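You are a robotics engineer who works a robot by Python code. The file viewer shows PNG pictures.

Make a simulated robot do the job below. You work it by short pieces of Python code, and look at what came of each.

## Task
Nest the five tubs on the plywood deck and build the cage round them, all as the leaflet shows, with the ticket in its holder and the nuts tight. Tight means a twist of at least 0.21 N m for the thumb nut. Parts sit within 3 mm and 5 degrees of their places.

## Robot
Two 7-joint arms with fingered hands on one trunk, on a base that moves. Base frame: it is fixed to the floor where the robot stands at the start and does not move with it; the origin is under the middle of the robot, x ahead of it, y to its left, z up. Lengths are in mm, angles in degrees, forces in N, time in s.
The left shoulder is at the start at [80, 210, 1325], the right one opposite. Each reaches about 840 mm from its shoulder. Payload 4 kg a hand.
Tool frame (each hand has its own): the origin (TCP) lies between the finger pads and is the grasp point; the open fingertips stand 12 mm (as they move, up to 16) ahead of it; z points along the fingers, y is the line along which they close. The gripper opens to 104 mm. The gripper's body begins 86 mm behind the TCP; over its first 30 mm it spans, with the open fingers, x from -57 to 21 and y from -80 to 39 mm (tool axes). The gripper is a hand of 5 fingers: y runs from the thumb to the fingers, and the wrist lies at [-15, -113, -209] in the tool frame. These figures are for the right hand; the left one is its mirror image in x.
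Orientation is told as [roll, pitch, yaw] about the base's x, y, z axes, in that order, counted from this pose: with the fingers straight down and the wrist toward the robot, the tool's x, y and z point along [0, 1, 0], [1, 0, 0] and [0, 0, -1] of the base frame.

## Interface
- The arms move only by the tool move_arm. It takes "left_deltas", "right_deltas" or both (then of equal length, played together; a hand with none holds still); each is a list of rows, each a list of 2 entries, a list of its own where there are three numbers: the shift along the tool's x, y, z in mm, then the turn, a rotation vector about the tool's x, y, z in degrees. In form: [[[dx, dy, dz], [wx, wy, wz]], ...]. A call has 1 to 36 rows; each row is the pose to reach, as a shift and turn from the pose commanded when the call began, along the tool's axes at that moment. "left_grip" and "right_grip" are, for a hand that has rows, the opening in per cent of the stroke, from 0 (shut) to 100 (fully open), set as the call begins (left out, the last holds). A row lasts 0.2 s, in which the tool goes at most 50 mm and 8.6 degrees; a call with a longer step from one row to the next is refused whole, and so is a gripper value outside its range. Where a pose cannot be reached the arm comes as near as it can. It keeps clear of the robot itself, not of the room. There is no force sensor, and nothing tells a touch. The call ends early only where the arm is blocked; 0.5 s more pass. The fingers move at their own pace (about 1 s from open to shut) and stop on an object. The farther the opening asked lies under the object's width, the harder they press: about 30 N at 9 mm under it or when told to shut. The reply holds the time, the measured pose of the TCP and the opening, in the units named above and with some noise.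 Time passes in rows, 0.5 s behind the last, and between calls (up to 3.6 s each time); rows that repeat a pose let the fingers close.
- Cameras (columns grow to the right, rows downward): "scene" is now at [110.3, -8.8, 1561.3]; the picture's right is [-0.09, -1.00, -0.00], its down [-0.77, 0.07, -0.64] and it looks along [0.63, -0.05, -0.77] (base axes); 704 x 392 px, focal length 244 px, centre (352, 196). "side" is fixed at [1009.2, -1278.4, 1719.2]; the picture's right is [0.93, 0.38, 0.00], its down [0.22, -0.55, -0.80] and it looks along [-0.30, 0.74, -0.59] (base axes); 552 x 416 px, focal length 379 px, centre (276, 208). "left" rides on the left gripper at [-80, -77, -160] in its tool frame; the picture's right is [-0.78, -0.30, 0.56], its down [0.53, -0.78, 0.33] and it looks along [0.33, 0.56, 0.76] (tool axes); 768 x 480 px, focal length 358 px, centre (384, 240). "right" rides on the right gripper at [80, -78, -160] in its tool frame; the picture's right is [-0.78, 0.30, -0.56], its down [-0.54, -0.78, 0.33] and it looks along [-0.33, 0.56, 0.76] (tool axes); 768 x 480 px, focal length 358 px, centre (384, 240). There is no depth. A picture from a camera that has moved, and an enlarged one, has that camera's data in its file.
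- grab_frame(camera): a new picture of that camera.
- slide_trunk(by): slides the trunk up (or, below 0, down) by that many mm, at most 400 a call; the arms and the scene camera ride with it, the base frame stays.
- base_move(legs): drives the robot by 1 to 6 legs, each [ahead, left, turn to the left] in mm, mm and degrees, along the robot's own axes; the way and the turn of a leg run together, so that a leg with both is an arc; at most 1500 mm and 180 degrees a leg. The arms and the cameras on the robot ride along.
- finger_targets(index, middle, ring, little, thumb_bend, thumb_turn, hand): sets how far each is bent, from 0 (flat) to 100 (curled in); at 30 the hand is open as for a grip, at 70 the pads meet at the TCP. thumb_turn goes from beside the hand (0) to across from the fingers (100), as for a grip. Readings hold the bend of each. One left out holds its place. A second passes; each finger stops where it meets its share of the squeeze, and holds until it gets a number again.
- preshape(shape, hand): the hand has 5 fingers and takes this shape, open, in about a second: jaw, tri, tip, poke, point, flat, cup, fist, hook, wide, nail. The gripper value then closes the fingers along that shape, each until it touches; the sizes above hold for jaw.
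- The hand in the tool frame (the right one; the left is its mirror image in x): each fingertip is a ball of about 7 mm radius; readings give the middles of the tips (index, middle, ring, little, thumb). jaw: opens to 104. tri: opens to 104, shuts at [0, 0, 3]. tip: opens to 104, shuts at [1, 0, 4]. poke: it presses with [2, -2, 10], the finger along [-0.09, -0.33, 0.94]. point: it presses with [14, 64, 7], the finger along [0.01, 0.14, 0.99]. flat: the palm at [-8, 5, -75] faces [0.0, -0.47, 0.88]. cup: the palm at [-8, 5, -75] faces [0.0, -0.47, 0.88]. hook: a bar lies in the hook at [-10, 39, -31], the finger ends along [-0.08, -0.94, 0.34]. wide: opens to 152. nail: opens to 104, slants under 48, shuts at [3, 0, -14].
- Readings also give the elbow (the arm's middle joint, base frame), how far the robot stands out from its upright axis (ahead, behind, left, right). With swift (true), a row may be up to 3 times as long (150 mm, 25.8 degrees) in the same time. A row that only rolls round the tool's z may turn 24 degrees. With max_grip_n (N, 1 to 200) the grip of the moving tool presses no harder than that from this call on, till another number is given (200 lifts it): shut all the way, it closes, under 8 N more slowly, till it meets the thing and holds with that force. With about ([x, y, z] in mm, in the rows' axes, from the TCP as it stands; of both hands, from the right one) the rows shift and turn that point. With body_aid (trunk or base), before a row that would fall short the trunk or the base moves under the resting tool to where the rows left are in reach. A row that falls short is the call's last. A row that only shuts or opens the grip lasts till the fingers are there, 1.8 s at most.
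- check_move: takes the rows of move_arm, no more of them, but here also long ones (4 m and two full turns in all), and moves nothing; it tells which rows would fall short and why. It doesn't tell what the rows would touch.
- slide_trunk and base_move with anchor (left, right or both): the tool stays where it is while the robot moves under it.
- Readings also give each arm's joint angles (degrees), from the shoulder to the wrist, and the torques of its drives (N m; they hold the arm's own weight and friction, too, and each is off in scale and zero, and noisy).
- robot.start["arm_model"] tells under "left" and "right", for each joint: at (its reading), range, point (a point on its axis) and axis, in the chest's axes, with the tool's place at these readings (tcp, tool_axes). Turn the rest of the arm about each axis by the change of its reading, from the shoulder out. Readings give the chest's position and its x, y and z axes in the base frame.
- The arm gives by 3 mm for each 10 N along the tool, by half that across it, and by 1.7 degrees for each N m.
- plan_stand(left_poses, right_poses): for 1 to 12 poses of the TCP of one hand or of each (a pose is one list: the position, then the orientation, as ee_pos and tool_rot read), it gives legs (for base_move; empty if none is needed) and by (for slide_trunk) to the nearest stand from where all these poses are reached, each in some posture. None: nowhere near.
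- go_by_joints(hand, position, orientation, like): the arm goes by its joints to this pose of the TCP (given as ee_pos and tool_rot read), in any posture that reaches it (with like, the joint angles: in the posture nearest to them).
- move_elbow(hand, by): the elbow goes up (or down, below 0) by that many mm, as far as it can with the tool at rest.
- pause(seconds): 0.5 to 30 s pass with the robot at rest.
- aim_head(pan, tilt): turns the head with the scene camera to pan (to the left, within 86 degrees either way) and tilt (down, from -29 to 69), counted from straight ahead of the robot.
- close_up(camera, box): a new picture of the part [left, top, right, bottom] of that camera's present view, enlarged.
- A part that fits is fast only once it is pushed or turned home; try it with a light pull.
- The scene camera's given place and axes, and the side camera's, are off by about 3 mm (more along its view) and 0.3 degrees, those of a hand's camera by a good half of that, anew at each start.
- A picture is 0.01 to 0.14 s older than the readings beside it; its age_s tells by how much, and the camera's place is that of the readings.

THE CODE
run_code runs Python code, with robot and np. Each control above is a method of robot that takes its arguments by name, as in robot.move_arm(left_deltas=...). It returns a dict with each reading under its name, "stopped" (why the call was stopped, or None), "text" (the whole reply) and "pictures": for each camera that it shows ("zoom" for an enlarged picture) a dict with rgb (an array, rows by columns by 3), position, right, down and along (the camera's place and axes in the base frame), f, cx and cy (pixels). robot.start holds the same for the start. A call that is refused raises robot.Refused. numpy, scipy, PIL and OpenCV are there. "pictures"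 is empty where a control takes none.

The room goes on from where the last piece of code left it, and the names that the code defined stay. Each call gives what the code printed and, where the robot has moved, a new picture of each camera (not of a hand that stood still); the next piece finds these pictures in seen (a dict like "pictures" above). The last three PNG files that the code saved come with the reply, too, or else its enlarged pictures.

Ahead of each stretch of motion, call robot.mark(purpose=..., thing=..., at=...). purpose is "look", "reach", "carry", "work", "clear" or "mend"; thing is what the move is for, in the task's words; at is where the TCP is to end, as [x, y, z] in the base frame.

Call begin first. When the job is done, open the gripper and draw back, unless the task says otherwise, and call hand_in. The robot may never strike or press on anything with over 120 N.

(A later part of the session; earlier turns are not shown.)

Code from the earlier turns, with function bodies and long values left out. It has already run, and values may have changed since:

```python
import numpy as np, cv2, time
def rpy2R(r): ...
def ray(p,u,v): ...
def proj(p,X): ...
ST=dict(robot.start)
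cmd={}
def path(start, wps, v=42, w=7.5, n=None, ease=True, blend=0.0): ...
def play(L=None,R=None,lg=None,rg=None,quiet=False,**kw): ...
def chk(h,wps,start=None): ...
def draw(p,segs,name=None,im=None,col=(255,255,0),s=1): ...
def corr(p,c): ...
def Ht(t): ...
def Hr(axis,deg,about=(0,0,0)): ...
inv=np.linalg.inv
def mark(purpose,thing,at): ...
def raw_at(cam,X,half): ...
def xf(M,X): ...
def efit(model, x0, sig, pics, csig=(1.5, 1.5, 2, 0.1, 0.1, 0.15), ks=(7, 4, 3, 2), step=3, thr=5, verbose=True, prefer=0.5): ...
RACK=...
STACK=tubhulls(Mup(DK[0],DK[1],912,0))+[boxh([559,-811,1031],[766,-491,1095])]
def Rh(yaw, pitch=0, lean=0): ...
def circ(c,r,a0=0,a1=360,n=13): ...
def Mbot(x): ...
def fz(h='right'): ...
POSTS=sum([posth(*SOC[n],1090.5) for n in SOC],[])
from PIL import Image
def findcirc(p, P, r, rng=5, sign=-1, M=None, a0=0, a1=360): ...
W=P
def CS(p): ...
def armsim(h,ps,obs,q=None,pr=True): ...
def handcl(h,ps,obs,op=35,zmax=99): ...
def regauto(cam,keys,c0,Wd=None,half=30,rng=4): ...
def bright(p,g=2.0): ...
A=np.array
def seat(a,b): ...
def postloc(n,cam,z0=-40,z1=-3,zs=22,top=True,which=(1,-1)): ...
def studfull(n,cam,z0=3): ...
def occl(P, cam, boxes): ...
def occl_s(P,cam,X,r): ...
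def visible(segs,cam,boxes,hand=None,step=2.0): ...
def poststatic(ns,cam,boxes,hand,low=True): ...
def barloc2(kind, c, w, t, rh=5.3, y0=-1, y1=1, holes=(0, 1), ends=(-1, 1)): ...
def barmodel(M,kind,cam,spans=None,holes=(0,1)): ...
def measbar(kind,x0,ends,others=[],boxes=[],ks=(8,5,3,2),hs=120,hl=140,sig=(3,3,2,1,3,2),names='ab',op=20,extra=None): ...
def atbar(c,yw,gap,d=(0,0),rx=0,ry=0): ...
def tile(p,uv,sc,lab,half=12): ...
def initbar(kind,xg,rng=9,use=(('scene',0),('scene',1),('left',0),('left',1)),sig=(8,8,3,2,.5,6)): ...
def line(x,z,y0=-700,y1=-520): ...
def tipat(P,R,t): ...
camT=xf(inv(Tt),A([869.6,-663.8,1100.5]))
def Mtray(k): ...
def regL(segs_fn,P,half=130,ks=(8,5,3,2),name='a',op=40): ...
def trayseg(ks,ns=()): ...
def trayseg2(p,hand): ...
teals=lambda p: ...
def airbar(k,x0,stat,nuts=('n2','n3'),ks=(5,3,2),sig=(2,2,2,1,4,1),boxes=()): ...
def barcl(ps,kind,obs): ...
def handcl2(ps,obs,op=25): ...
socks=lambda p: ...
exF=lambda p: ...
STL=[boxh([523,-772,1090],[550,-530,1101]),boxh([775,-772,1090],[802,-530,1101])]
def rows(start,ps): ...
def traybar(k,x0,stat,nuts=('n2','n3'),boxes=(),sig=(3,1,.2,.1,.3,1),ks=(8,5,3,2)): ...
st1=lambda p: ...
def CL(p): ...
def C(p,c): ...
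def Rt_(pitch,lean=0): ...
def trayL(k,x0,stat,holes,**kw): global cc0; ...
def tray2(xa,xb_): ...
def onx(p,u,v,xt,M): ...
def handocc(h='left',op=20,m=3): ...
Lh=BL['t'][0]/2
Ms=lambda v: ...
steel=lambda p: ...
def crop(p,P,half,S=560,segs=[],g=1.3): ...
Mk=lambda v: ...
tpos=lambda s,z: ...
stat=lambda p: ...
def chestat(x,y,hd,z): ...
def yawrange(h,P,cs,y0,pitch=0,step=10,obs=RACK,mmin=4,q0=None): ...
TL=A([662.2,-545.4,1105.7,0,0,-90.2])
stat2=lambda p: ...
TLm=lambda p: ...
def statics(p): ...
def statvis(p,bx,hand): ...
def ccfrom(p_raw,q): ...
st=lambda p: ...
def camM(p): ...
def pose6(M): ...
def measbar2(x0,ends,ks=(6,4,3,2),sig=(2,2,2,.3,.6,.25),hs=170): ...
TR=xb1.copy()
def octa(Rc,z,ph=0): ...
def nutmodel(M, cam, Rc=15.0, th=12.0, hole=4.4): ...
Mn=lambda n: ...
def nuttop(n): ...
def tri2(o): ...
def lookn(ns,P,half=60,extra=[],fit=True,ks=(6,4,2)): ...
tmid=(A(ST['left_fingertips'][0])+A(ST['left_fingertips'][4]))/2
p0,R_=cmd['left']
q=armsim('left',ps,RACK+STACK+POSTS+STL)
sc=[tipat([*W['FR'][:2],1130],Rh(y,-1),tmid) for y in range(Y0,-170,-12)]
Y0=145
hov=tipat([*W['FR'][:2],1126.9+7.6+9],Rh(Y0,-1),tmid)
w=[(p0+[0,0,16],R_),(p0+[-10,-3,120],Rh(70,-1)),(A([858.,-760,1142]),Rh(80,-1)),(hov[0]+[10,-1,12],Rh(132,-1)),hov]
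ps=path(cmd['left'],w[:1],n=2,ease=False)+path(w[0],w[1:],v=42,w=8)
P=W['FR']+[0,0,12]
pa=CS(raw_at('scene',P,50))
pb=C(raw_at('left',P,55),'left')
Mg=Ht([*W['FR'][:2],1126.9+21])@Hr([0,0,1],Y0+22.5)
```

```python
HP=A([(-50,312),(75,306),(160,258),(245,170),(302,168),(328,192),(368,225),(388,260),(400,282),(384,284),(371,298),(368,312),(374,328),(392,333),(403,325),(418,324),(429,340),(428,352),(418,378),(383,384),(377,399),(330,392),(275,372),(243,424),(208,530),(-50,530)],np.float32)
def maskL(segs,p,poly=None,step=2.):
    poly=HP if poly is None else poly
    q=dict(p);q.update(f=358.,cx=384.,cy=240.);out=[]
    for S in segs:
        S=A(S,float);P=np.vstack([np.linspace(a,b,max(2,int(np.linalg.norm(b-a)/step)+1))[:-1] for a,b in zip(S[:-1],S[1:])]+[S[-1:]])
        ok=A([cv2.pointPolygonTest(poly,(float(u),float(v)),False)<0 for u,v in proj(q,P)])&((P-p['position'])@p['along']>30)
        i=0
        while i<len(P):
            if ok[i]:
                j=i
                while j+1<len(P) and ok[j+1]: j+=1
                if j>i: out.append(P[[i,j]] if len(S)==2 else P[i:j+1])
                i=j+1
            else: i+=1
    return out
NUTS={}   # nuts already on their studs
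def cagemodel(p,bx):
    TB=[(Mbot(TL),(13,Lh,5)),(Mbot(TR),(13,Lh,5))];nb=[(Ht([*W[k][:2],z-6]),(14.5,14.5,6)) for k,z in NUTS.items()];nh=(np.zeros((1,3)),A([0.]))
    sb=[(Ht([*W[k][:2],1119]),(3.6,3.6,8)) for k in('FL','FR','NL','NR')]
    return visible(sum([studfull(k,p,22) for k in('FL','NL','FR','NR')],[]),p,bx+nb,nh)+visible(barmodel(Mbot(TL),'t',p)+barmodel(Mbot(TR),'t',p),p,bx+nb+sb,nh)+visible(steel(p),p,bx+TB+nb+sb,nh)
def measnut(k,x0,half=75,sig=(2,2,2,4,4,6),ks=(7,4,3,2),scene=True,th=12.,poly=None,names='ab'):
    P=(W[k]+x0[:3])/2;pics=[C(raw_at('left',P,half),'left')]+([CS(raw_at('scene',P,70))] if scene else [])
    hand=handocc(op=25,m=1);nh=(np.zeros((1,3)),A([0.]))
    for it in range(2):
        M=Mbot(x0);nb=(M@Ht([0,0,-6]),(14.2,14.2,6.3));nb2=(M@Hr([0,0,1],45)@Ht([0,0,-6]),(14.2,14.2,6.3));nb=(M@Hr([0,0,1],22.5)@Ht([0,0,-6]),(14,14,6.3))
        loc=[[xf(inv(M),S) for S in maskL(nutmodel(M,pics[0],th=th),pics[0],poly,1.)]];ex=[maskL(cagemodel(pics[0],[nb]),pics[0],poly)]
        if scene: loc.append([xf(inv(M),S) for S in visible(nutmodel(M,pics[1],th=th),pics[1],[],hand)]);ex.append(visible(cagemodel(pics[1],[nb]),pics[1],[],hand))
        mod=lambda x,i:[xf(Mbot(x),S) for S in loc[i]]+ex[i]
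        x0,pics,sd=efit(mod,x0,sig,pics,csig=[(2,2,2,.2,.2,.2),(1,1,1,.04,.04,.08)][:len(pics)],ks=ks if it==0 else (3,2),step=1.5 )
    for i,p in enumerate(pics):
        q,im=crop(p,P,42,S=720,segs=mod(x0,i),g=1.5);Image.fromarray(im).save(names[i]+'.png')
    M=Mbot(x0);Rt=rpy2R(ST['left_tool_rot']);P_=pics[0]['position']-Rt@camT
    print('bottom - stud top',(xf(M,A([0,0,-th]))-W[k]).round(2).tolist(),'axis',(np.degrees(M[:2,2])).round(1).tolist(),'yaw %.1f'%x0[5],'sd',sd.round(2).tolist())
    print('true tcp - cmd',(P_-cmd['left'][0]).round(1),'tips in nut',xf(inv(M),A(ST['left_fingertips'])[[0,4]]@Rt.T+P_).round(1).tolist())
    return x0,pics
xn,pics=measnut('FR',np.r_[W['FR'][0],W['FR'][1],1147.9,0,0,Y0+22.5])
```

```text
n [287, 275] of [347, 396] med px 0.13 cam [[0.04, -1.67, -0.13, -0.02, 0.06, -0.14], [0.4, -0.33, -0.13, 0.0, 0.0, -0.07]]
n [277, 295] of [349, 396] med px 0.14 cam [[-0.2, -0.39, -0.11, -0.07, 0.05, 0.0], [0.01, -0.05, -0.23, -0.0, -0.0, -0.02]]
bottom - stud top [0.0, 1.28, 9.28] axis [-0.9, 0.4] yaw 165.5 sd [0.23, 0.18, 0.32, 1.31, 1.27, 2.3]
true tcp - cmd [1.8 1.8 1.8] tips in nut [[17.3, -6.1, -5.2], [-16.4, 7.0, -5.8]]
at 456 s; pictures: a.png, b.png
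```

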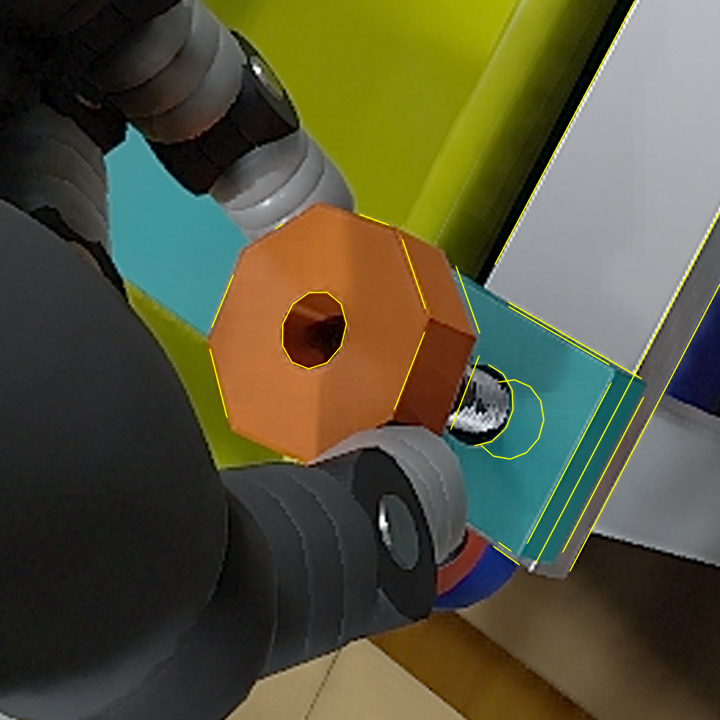

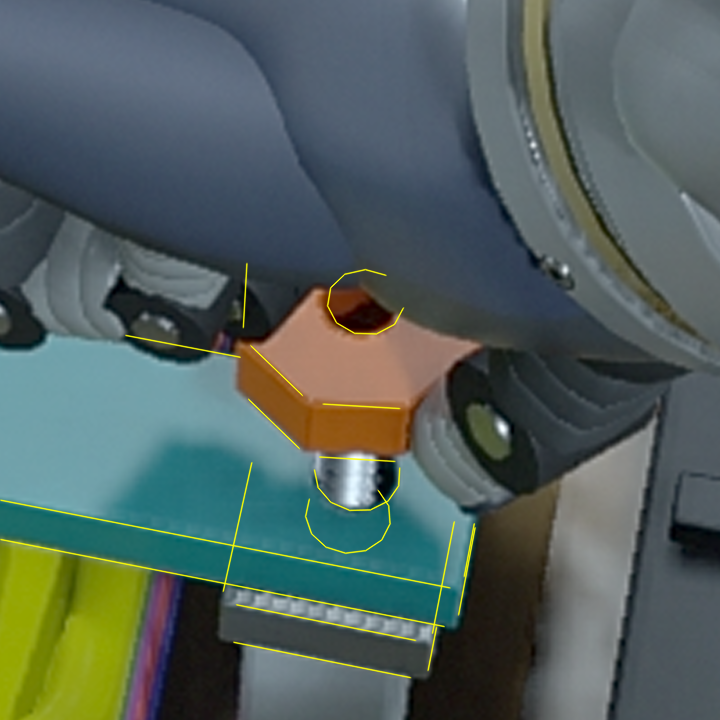

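```python
def cagemodel(p,bx):
    TB=[(Mbot(v)@Ht([0,0,.6]),(13,Lh,4.6)) for v in(TL,TR)];nb=[(Ht([*W[k][:2],z-5]),(14.5,14.5,5)) for k,z in NUTS.items()];nh=(np.zeros((1,3)),A([0.]))
    sb=[(Ht([*W[k][:2],1119.5]),(3.6,3.6,7.5)) for k in('FL','FR','NL','NR')]
    return visible(sum([studfull(k,p,22) for k in('FL','NL','FR','NR')],[]),p,bx+nb,nh)+visible(barmodel(Mbot(TL),'t',p)+barmodel(Mbot(TR),'t',p),p,bx+nb+sb,nh)+visible([S for S in steel(p) if len(S)==2],p,bx+TB+nb+sb,nh)
HP=A([(-50,312),(75,306),(160,258),(245,170),(302,168),(328,192),(368,225),(388,260),(396,276),(380,282),(366,296),(366,312),(371,331),(392,337),(403,328),(418,325),(429,340),(428,352),(418,378),(383,384),(377,399),(330,392),(275,372),(243,424),(208,530),(-50,530)],np.float32)
P=xn[:3];p=corr(C(raw_at('left',P,25),'left'),A([0.04-.2,-2.06,-0.24,-0.09,0.11,-0.14]))
mod=lambda x,i:[xf(Mbot(x[:6]),S) for S in nutmodel(np.eye(4),dict(position=xf(inv(Mbot(xn)),p['position'])),th=x[6])[:11]]
M=Mbot(xn);keep=[len(maskL([xf(M,S)],p,step=1.))>0 for S in nutmodel(np.eye(4),dict(position=xf(inv(M),p['position'])))]
mod=lambda x,i:[xf(Mbot(x[:6]),S) for S,k_ in zip(nutmodel(np.eye(4),dict(position=xf(inv(M),p['position'])),th=x[6]),keep) if k_]
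x,pp,sd=efit(mod,np.r_[xn,10.5],[1,1,1,3,3,3,2],[p],csig=(.01,)*6,ks=(8,5,3,2),step=.7);print(x.round(2),sd.round(2))
q,im=crop(pp[0],P,26,S=800,segs=mod(x,0),g=1.6);Image.fromarray(im).save('c.png')
xn,pics=measnut('FR',xn,th=round(x[6],1))
```

```text
n [124] of [153] med px 0.15 cam [[0.0, -0.0, -0.0, 0.0, 0.0, 0.0]]
[ 786.5 -755.3 1147.5    0.     0.2  166.9   10.9] [0.2 0.1 0.3 0.3 0.3 0.4 0.1]
n [302, 265] of [337, 388] med px 0.11 cam [[0.04, -2.16, -0.36, -0.09, 0.07, -0.13], [0.35, -0.31, -0.21, 0.0, 0.0, -0.05]]
n [298, 263] of [344, 383] med px 0.12 cam [[-0.18, -0.47, -0.05, -0.11, 0.04, 0.01], [0.01, -0.02, -0.17, 0.0, -0.0, -0.02]]
bottom - stud top [-0.52, 1.13, 9.98] axis [-0.2, 1.8] yaw 167.2 sd [0.22, 0.16, 0.31, 1.03, 0.95, 1.72]
true tcp - cmd [1.7 2.3 2.1] tips in nut [[16.9, -7.2, -4.4], [-16.5, 6.9, -5.2]]
at 456 s; pictures: c.png, a.png, b.png
```

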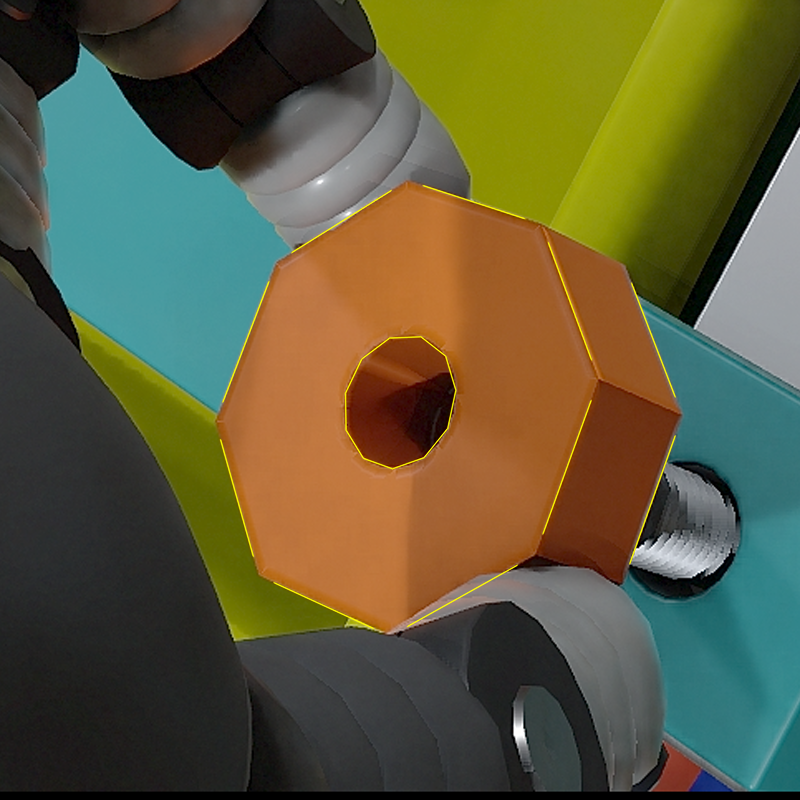

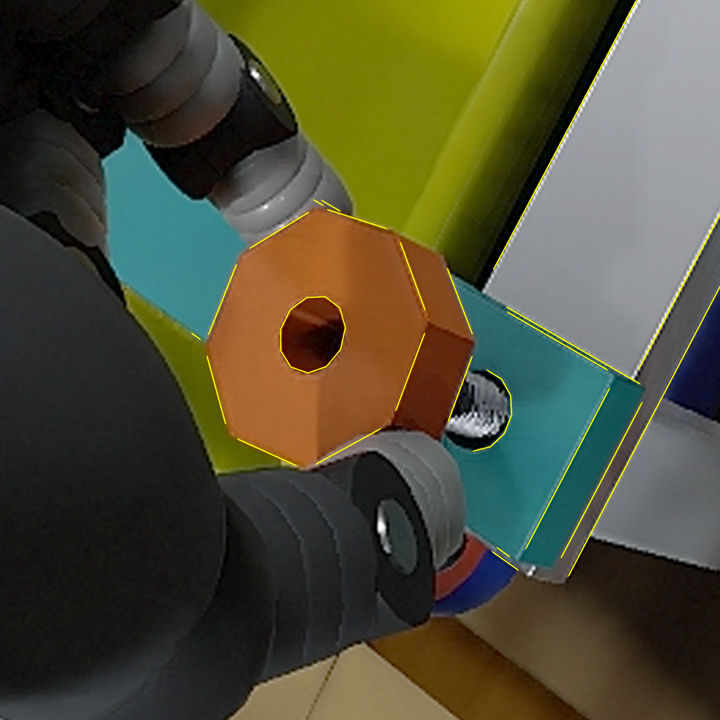

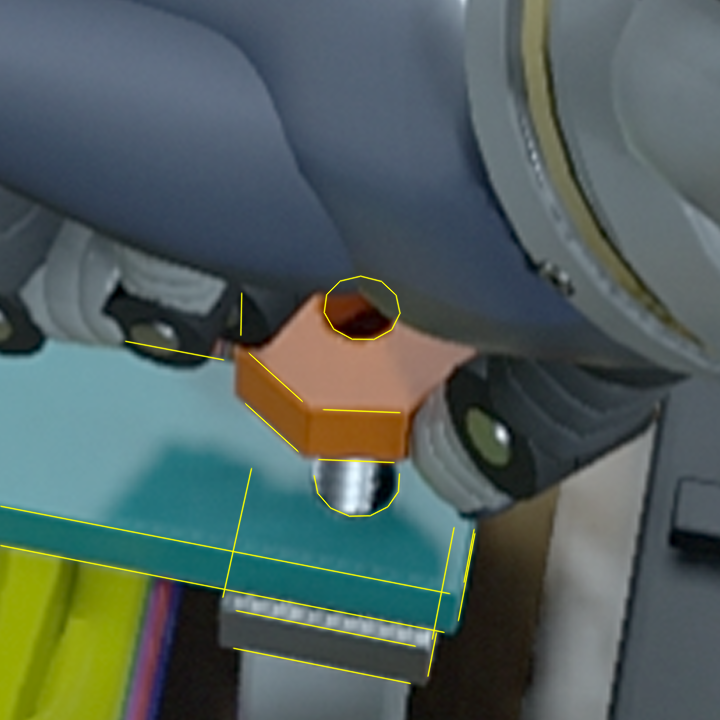

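```python
TH=11.
_measnut=measnut
def measnut(k,x0,**kw): kw.setdefault('th',TH);return _measnut(k,x0,**kw)
W['FR']=A([787.6,-756.4,1126.9])
p0,R_=cmd['left'];d=W['FR']-xf(Mbot(xn),A([0,0,-TH]));print(d)
ps=[(p0+[d[0],d[1],-3],R_)];ps+=path(ps[0],[(p0+[d[0],d[1],d[2]-1.8],R_)],n=4)
r=play(L=ps);print(fz('left'),ST['left_fingertips'])
xn,pics=measnut('FR',xn+np.r_[d-[0,0,1],0,0,0])
```

```text
[ 0.9 -1.  -9.9]
left pos [784.4, -757.9, 1133.0] rot [0.0, -0.8, 145.2] w 22.4 | cmd [ 784.  -757.  1133.2] [  0.  -1. 145.] q [9.6, 94.8, -112.2, 103.1, 75.4, -102.2, 159.3] elbow [590.1, -770.1, 1457.8]
 tq [-0.96, 11.47, 2.89, 0.95, -0.34, -0.85, 0.01] defl [0.4, -0.9, -0.2] [[-0.2, 15.9, 4.4], [8.7, -2.0, -59.1], [24.6, -4.6, -65.0], [37.0, -6.3, -70.8], [0.4, -20.3, 3.6]]
n [272, 266] of [319, 358] med px 0.11 cam [[0.39, -1.55, -0.51, -0.02, 0.09, -0.1], [0.14, -0.32, -0.2, 0.0, -0.0, -0.06]]
n [268, 276] of [322, 357] med px 0.13 cam [[-0.21, -0.22, -0.1, -0.05, 0.05, -0.02], [-0.05, -0.09, -0.32, -0.0, -0.0, -0.03]]
bottom - stud top [0.02, 0.08, -0.92] axis [0.3, 2.2] yaw 167.5 sd [0.25, 0.18, 0.36, 1.11, 1.03, 1.82]
true tcp - cmd [2.2 2.2 3. ] tips in nut [[16.3, -7.1, -4.6], [-16.9, 7.2, -4.9]]
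at 458 s; pictures: scene, left, side, a.png, b.png
```

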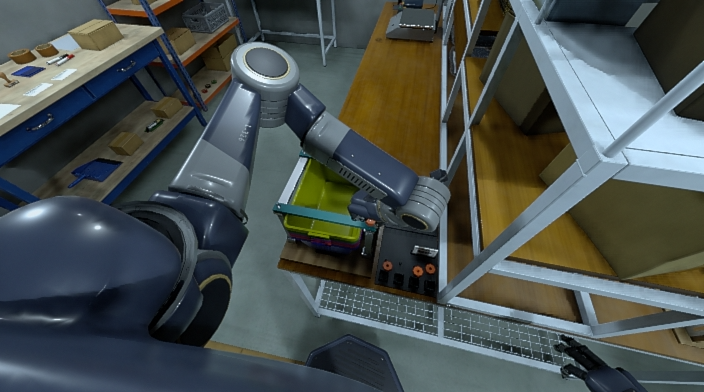

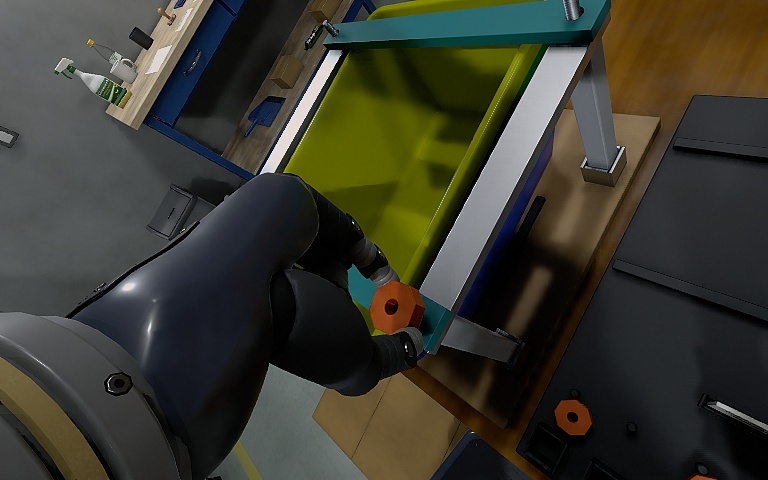

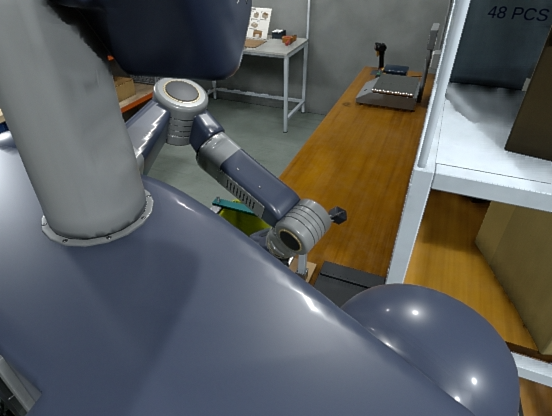

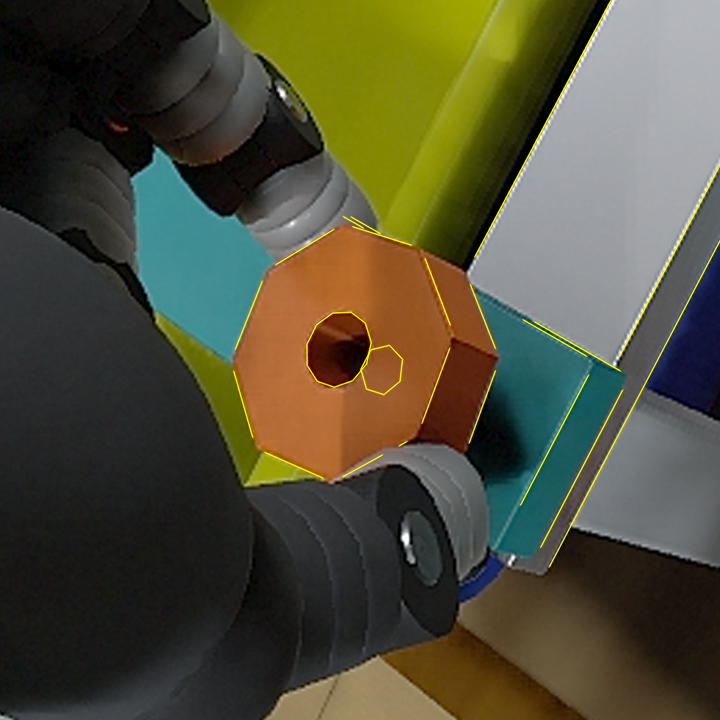

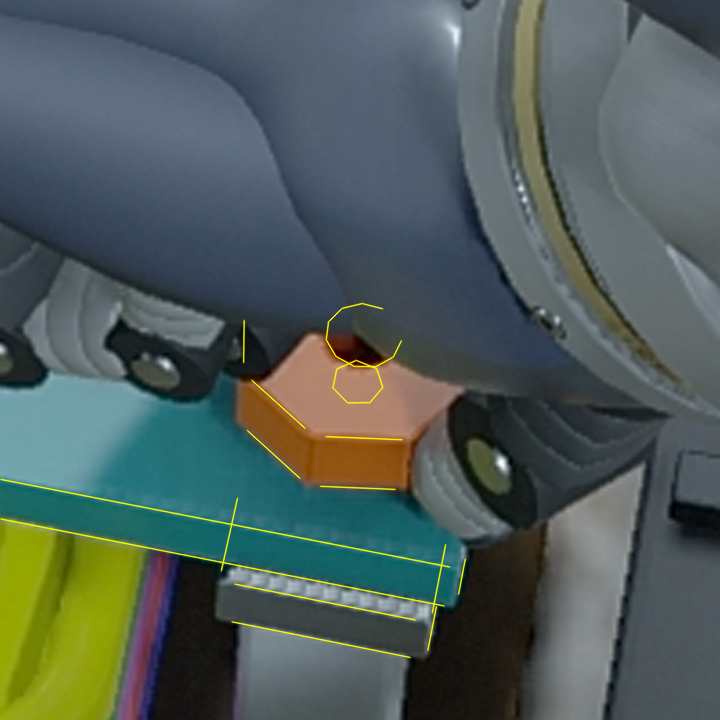

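```python
p0,R_=cmd['left']
r=play(L=path(cmd['left'],[(p0+[0,0,-4],R_)],n=3,ease=False));print(fz('left'),ST['left_fingertips'])
xn,pics=measnut('FR',xn+np.r_[0,0,-2.5,0,0,0])
```

```text
left pos [784.5, -756.5, 1129.6] rot [0.0, -0.8, 145.2] w 22.4 | cmd [ 784.  -757.  1129.2] [  0.  -1. 145.] q [9.4, 94.2, -112.7, 102.8, 74.8, -101.8, 159.4] elbow [592.8, -769.1, 1458.0]
 tq [-0.57, 11.36, 2.84, 0.64, -0.4, -0.82, -0.01] defl [0.5, 0.5, 0.4] [[-0.2, 15.9, 4.4], [8.7, -2.0, -59.1], [24.6, -4.6, -65.0], [37.0, -6.3, -70.8], [0.4, -20.3, 3.6]]
n [267, 247] of [313, 341] med px 0.11 cam [[-0.65, -0.74, -0.17, -0.04, 0.03, -0.09], [0.09, -0.2, -0.35, 0.0, -0.0, -0.02]]
n [275, 243] of [318, 352] med px 0.11 cam [[-0.2, -0.15, -0.03, -0.04, 0.05, -0.0], [0.02, -0.04, -0.28, -0.0, -0.0, -0.01]]
bottom - stud top [0.28, 0.15, -5.1] axis [-0.3, 2.4] yaw 167.5 sd [0.23, 0.16, 0.34, 1.11, 1.01, 1.81]
true tcp - cmd [2.3 2.  2.4] tips in nut [[16.4, -6.9, -4.8], [-16.9, 7.4, -5.6]]
at 458 s; pictures: scene, left, side, a.png, b.png
```

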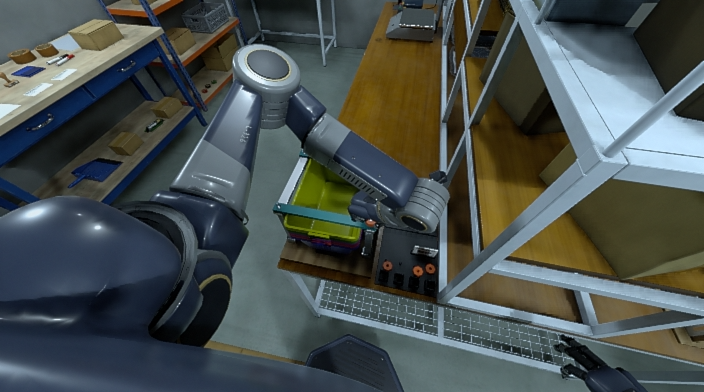

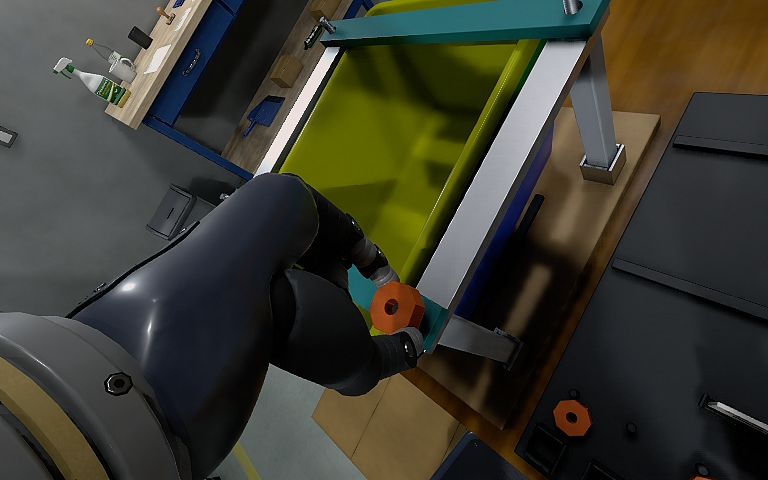

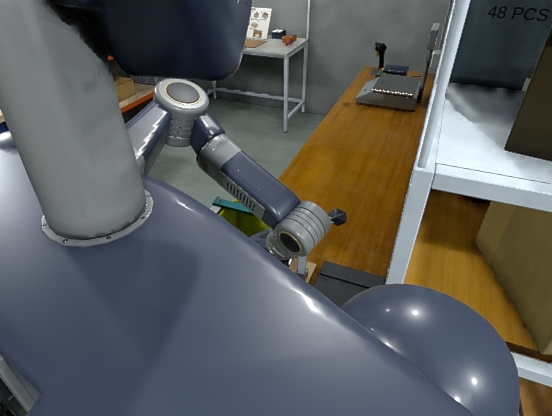

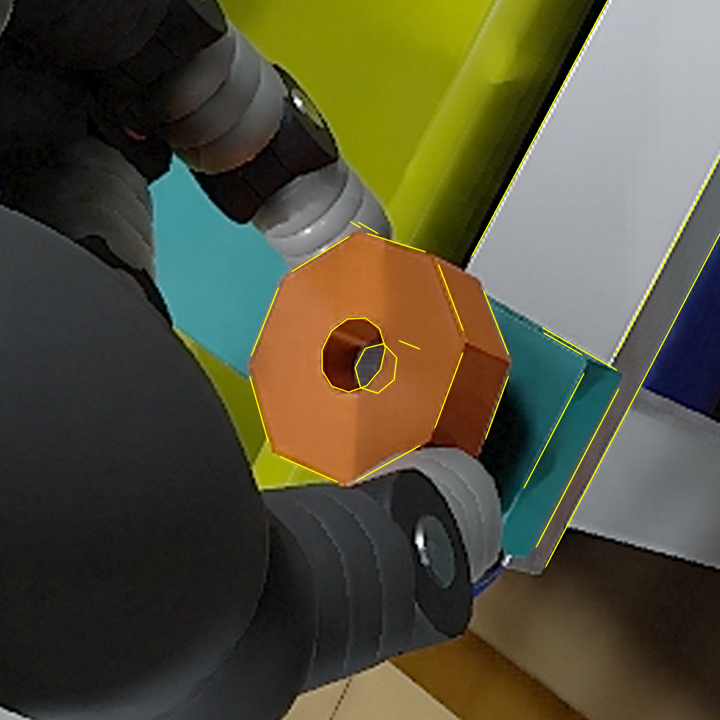

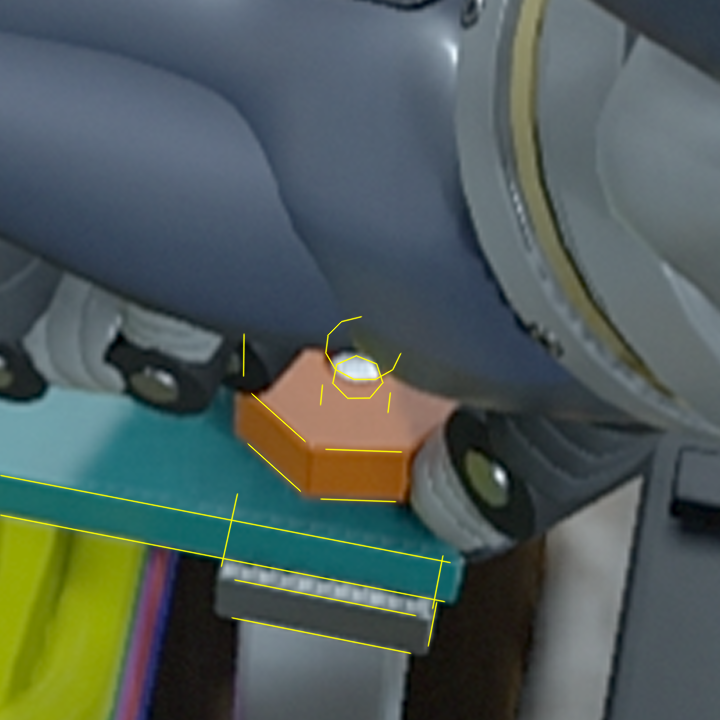

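```python
p0,R_=cmd['left']
r=play(L=path(cmd['left'],[(p0+[0,0,-5],R_)],n=3,ease=False));print(fz('left'),ST['left_fingertips'])
xn,pics=measnut('FR',xn+np.r_[0,0,-3.5,0,0,0])
```

```text
left pos [785.0, -757.5, 1126.6] rot [-0.3, -1.0, 145.1] w 22.3 | cmd [ 784.  -757.  1124.2] [  0.  -1. 145.] q [9.4, 93.8, -113.0, 102.7, 74.3, -101.7, 159.6] elbow [591.6, -769.6, 1454.2]
 tq [-0.85, 9.74, 1.94, 0.93, -0.2, -0.16, -0.08] defl [1.0, -0.5, 2.4] [[-0.2, 15.9, 4.4], [8.7, -2.0, -59.1], [24.6, -4.6, -65.0], [37.0, -6.3, -70.8], [0.4, -20.3, 3.6]]
n [264, 204] of [318, 337] med px 0.11 cam [[0.51, -1.11, -0.05, -0.01, 0.04, -0.02], [0.29, -0.17, -0.22, 0.0, 0.01, 0.04]]
n [272, 214] of [325, 332] med px 0.11 cam [[-0.11, -0.13, -0.03, -0.05, 0.02, -0.01], [0.08, 0.0, -0.17, 0.0, 0.0, 0.0]]
bottom - stud top [-0.11, 0.02, -7.4] axis [-0.2, 1.9] yaw 167.7 sd [0.24, 0.17, 0.35, 1.05, 1.01, 1.81]
true tcp - cmd [2.1 2.5 4.6] tips in nut [[16.4, -7.7, -5.4], [-16.8, 6.8, -6.0]]
at 459 s; pictures: scene, side, a.png, b.png
```

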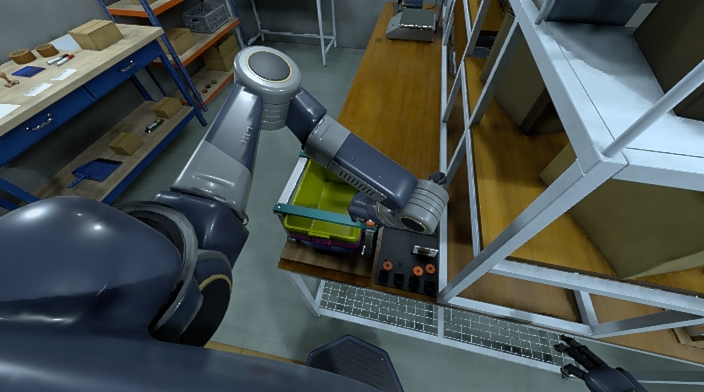

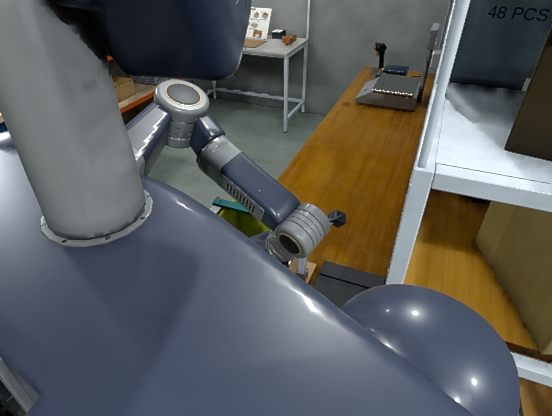

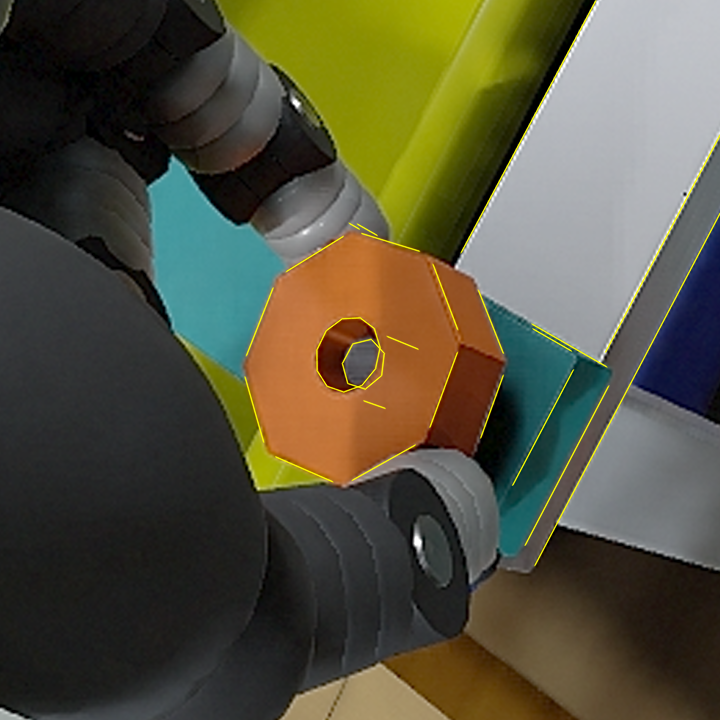

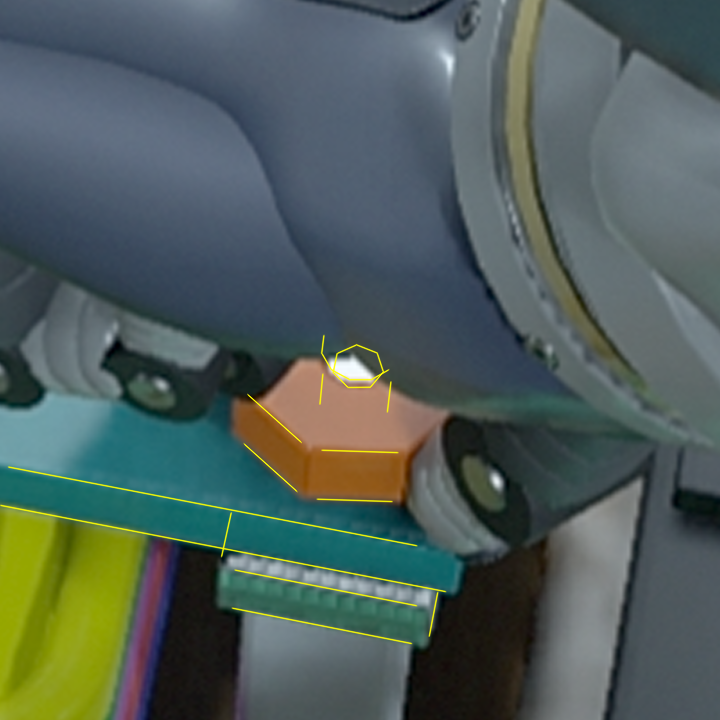

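```python
tn=A([0.1,-1.9,4.0])
def nutc(): return cmd['left'][0]+cmd['left'][1]@tn
def yawnow():
    y=cmd['left'][1][:,1];return np.degrees(np.arctan2(y[1],y[0]))
def turnps(c0,y0,y1,dc,step=13,ease=True):
    n=max(1,int(np.ceil(abs(y1-y0)/step+(.9 if ease else 0))));st=np.ones(n)
    if ease and n>2: st[0]=.6;st[-1]=.5
    t=np.cumsum(st)/st.sum();out=[]
    for s in t:
        R=Rh(y0+(y1-y0)*s,0);out.append((c0+A(dc,float)*s-R@tn,R))
    return out
c0=nutc();print(c0)
mark('work','thumb nut',c0-[0,0,-4])
R1=Rh(139,0);ps0=[(c0-R1@tn,R1)]
ps=ps0+turnps(c0,139,55,[0,0.8,-1.0])
try:
    r=play(L=ps)
except robot.Refused as e: print('refused',e)
print(fz('left'),ST['left_fingertips'])
x0=xn.copy();x0[5]-=145-yawnow();x0[2]-=1
xn2,pics=measnut('FR',x0)
```

```text
[ 785.5 -758.2 1120.2]
left pos [788.4, -755.7, 1125.9] rot [-0.1, -0.2, 55.0] w 22.3 | cmd [ 786.6 -755.9 1123.2] [ 0.  0. 55.] q [38.5, 105.1, -124.7, 123.2, 33.9, -41.7, 92.3] elbow [454.9, -825.4, 1513.5]
 tq [-0.53, 8.96, 2.18, 1.18, -0.37, -0.14, -0.02] defl [1.8, 0.2, 2.7] [[-0.2, 15.9, 4.4], [8.7, -2.0, -59.1], [24.6, -4.6, -65.0], [37.0, -6.3, -70.8], [0.4, -20.3, 3.6]]
n [187, 131] of [243, 241] med px 0.16 cam [[-0.09, 0.46, -0.58, 0.03, 0.04, 0.18], [-0.31, 0.36, -0.13, -0.01, -0.0, 0.03]]
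n [175, 126] of [226, 223] med px 0.14 cam [[-0.02, 0.09, -0.05, 0.02, 0.01, 0.02], [-0.01, -0.03, -0.09, -0.0, 0.0, 0.01]]
bottom - stud top [0.94, -0.13, -7.46] axis [-2.0, 1.6] yaw 78.4 sd [0.21, 0.63, 1.04, 1.33, 1.06, 1.72]
true tcp - cmd [3.2 1.  5.2] tips in nut [[16.3, -7.6, -6.4], [-16.7, 7.3, -5.8]]
at 462 s; pictures: scene, left, side, a.png, b.png
```

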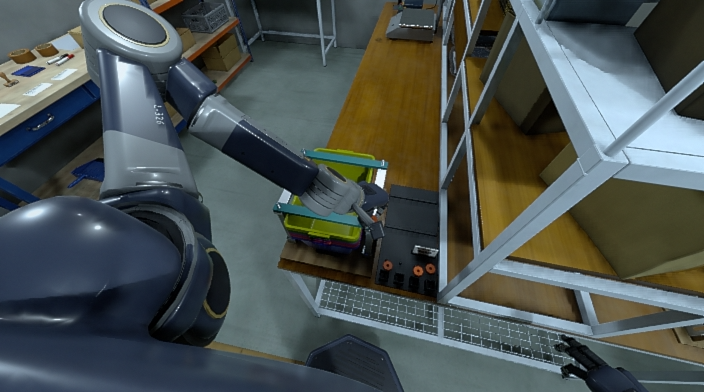

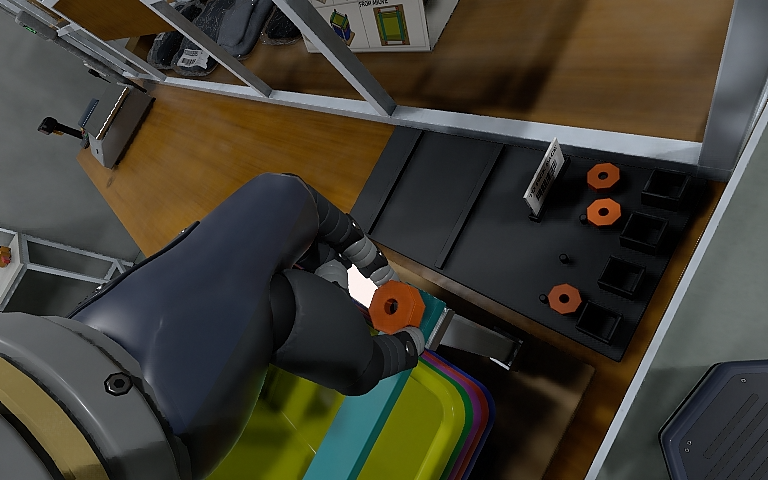

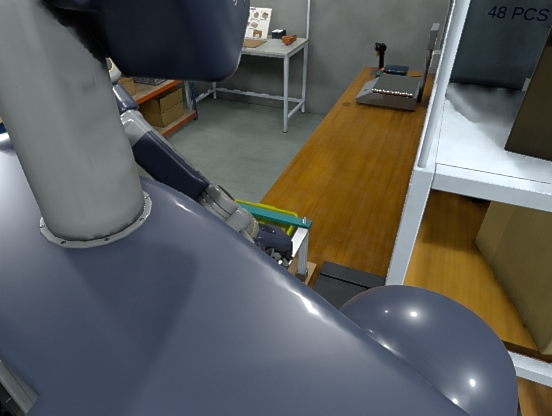

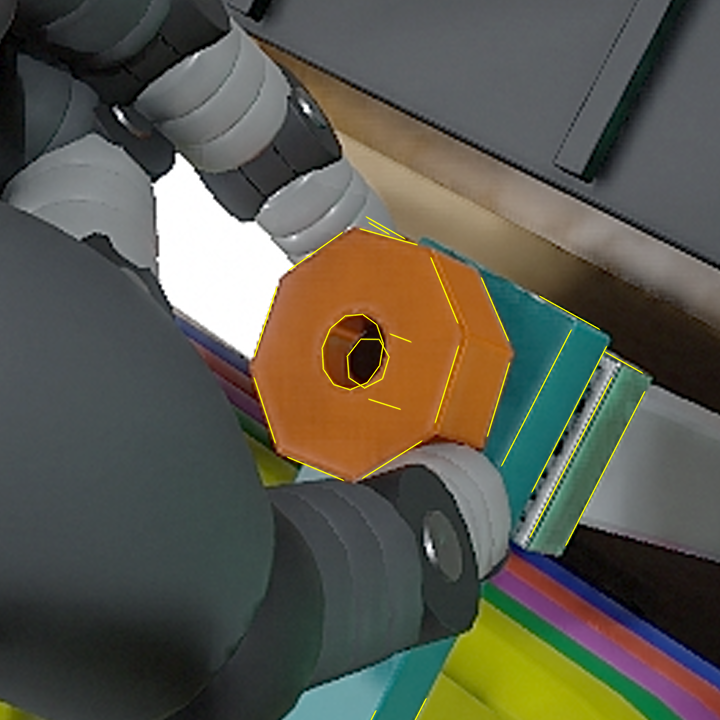

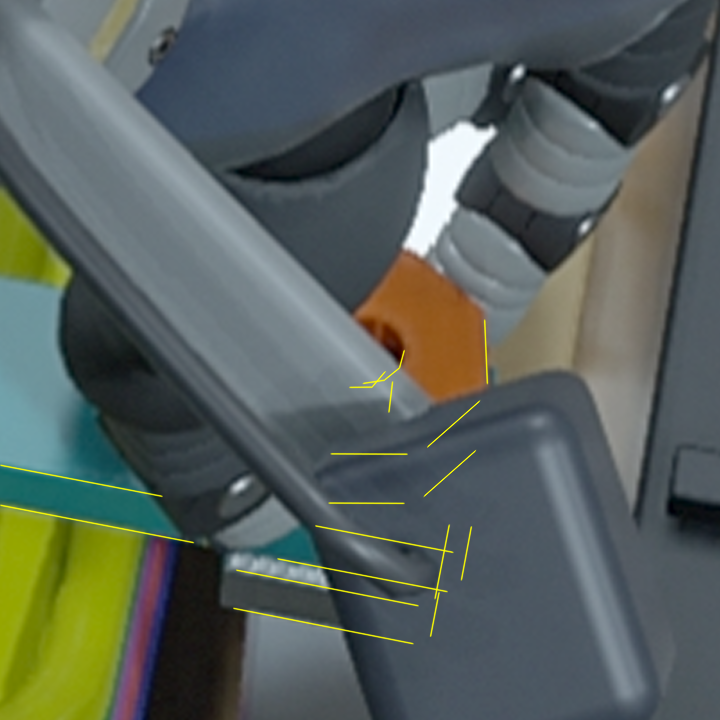

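```python
def studdepth(x0,d0,name='c.png',g=2.2):
    M=Mbot(x0);P=x0[:3];p=C(raw_at('left',P,22),'left')
    # start from the hole's centre found in the picture
    uv,s=findcirc(p,P,4.4,rng=14,sign=-1,M=M) if d0>1 else (proj(p,P),0)
    o,d=ray(p,*uv);d=d/np.linalg.norm(d);x0=x0.copy();x0[:3]=o+d*((P-o)@d);M=Mbot(x0)
    loc=[xf(inv(M),S) for S in maskL(nutmodel(M,p,th=TH),p,step=.7)]
    x,pp,sd=efit(lambda x,i:[xf(Mbot(x),S) for S in loc],x0,[1,1,1,2,2,4],[p],csig=(.01,)*6,ks=(10,6,3,2),step=.7,verbose=False);p=pp[0];M=Mbot(x)
    q,im=crop(p,x[:3],9,S=500,g=g,segs=[]);q2,im2=crop(p,x[:3],9,S=500,g=g,segs=[xf(M,circ([0,0,0],4.4,0,360,24)),xf(M,circ([0,0,-d0],3,0,360,24))])
    q3,im3=crop(p,x[:3],24,S=500,g=1.5,segs=[xf(M,S) for S in loc])
    Image.fromarray(np.hstack([im,im2,im3])).save(name);return x,p
x_,p_=studdepth(xn2,3.6);print(x_.round(2))
```

```text
[ 788.7 -755.9 1130.     0.2    0.1   78.9]
at 462 s; pictures: c.png
```

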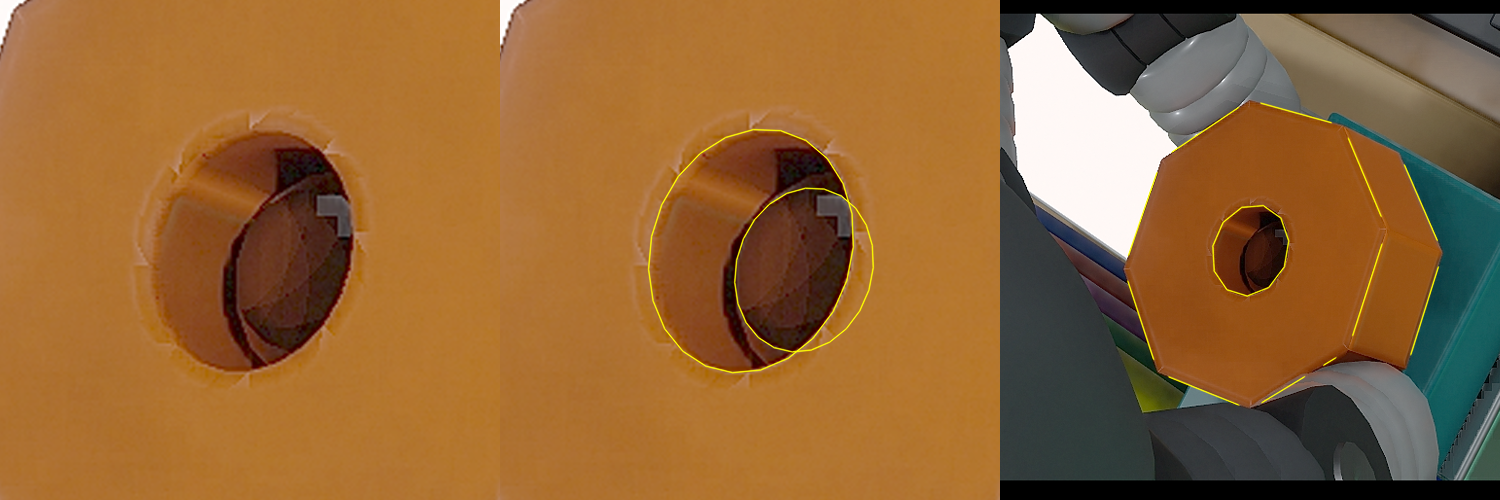

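```python
c0=nutc()
ps=turnps(c0,55,-145,[0.6,0,-0.6],step=14)
r=chk('left',ps)
r=play(L=ps);print(fz('left'),ST['left_fingertips'])
x0=xn2.copy();x0[5]-=200;x0[3:5]=0;x0[2]-=.6
x_,p_=studdepth(x0,3.0);print(x_.round(2))
```

```text
every row is in reach
left fingertips at the last pose, as now bent (base frame): [[772.0, -768.0, 1119.0], [792.0, -765.0, 1182.0], [803.0, -777.0, 1188.0], [811.0, -786.0, 1193.0], [802.0, -747.0, 1120.0]]
left pos [785.4, -759.7, 1125.4] rot [0.0, -0.3, -145.1] w 23.1 | cmd [ 784.5 -758.4 1122.6] [   0.    0. -145.] q [9.8, 89.2, -107.4, 76.3, 106.2, -107.1, -159.0] elbow [587.2, -769.6, 1426.2]
 tq [-0.71, 11.91, 2.52, 0.63, -0.02, 0.08, -0.17] defl [0.9, -1.3, 2.8] [[-0.2, 15.9, 4.4], [8.7, -2.0, -59.1], [25.0, -4.5, -64.9], [37.0, -6.3, -70.8], [0.4, -20.3, 3.6]]
[ 789.2 -755.6 1129.    -0.1   -0.5 -121.7]
at 466 s; pictures: scene, left, side, c.png
```

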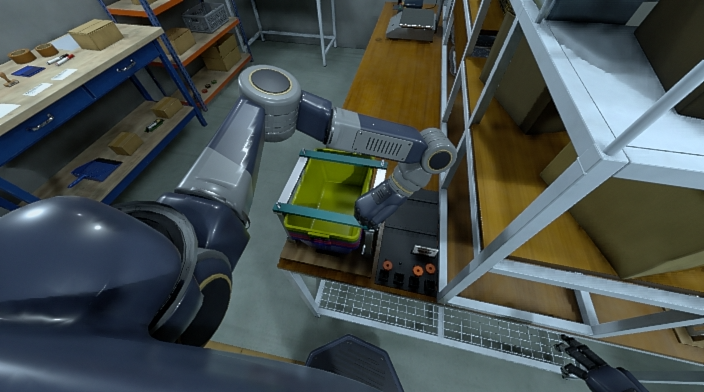

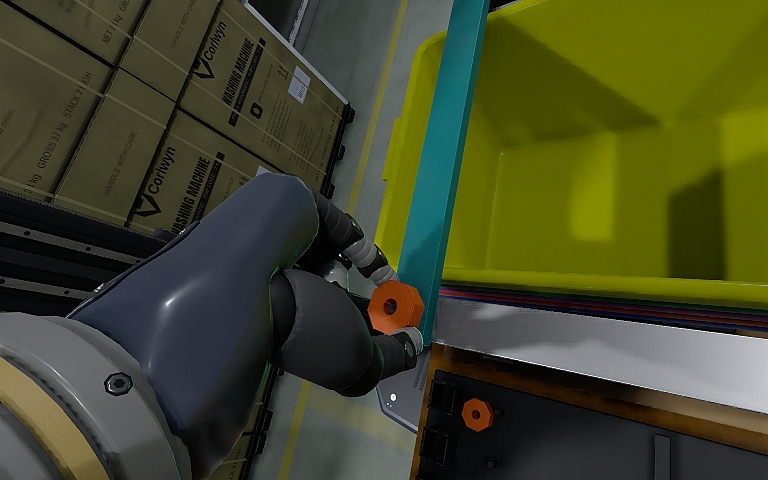

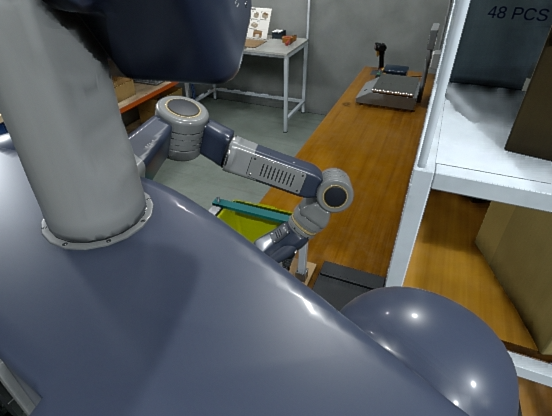

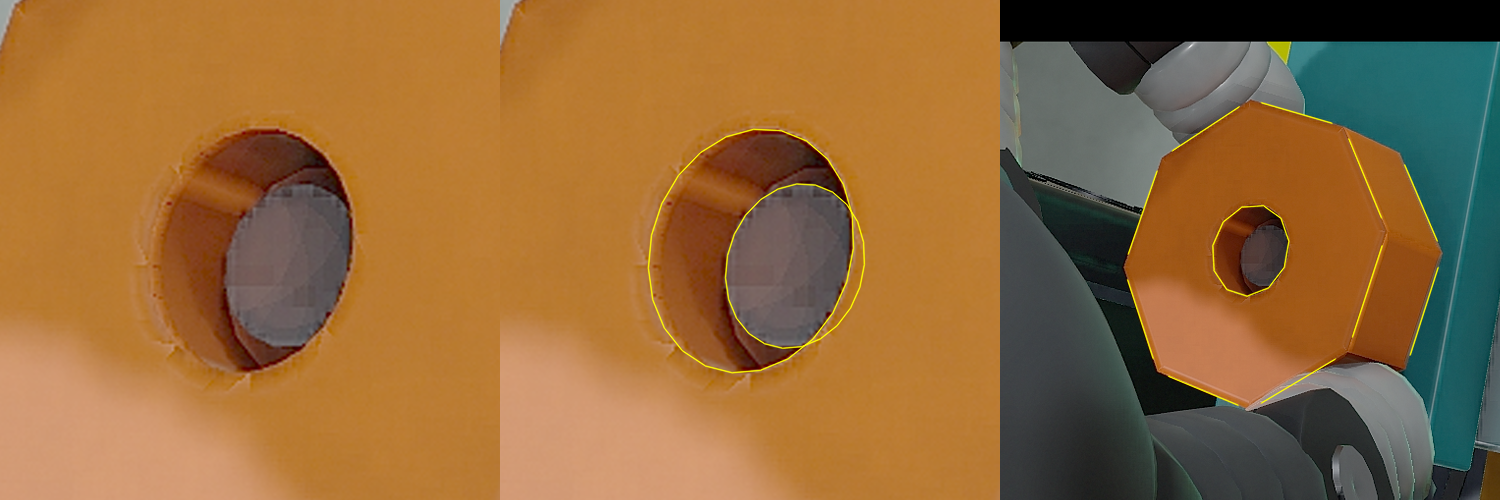

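```python
def back(c1,y0,y1,op=36,step=22):
    c0=nutc();ps=[cmd['left']]+turnps(c0,y0,y1,A(c1)-c0,step=step);return play(L=ps,lg=op,quiet=True)
def stroke(y0,y1,dc,N=10,step=18):
    c0=nutc();ps=[cmd['left']]+turnps(c0,y0,y1,dc,step=step);return play(L=ps,lg=0,max_grip_n=N,quiet=True)
top=1129.9
t0=ST.get('time')
r=back([785.5,-758.1,top-4.2-2.6],-145,125);print(r['text'][:60],fz('left'),ST['left_fingertips'][0],ST['left_fingertips'][4],ST['left_joint angles'])
x0=np.r_[W['FR'][:2],top,0,0,125+23.3]
xn,pics=measnut('FR',x0)
```

```text
time: 471.4
left_ee_pos: [785.0, -755.9, 1127.2]
left_tool_r  tq [-0.62, 11.23, 2.93, 2.26, -0.44, -0.63, -0.08] defl [0.5, 0.6, 0.1] [-0.3, 26.4, 3.4] [-0.1, -27.5, 3.3] [21.1, 72.5, -98.9, 111.6, 43.1, -114.1, 131.8]
n [288, 221] of [322, 285] med px 0.10 cam [[-0.77, -1.35, 0.32, -0.02, 0.17, -0.22], [0.52, -0.29, -0.24, 0.0, 0.01, -0.01]]
n [295, 223] of [322, 282] med px 0.09 cam [[-0.3, -0.09, -0.31, 0.01, 0.07, -0.06], [0.13, -0.05, -0.24, -0.0, 0.0, -0.01]]
bottom - stud top [0.26, 0.39, -8.01] axis [0.1, -0.4] yaw 148.4 sd [0.59, 0.24, 0.96, 1.18, 1.05, 1.81]
true tcp - cmd [2.2 1.6 3.1] tips in nut [[25.7, -11.2, -3.4], [-23.7, 10.4, -2.8]]
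at 471 s; pictures: scene, left, side, a.png, b.png
```

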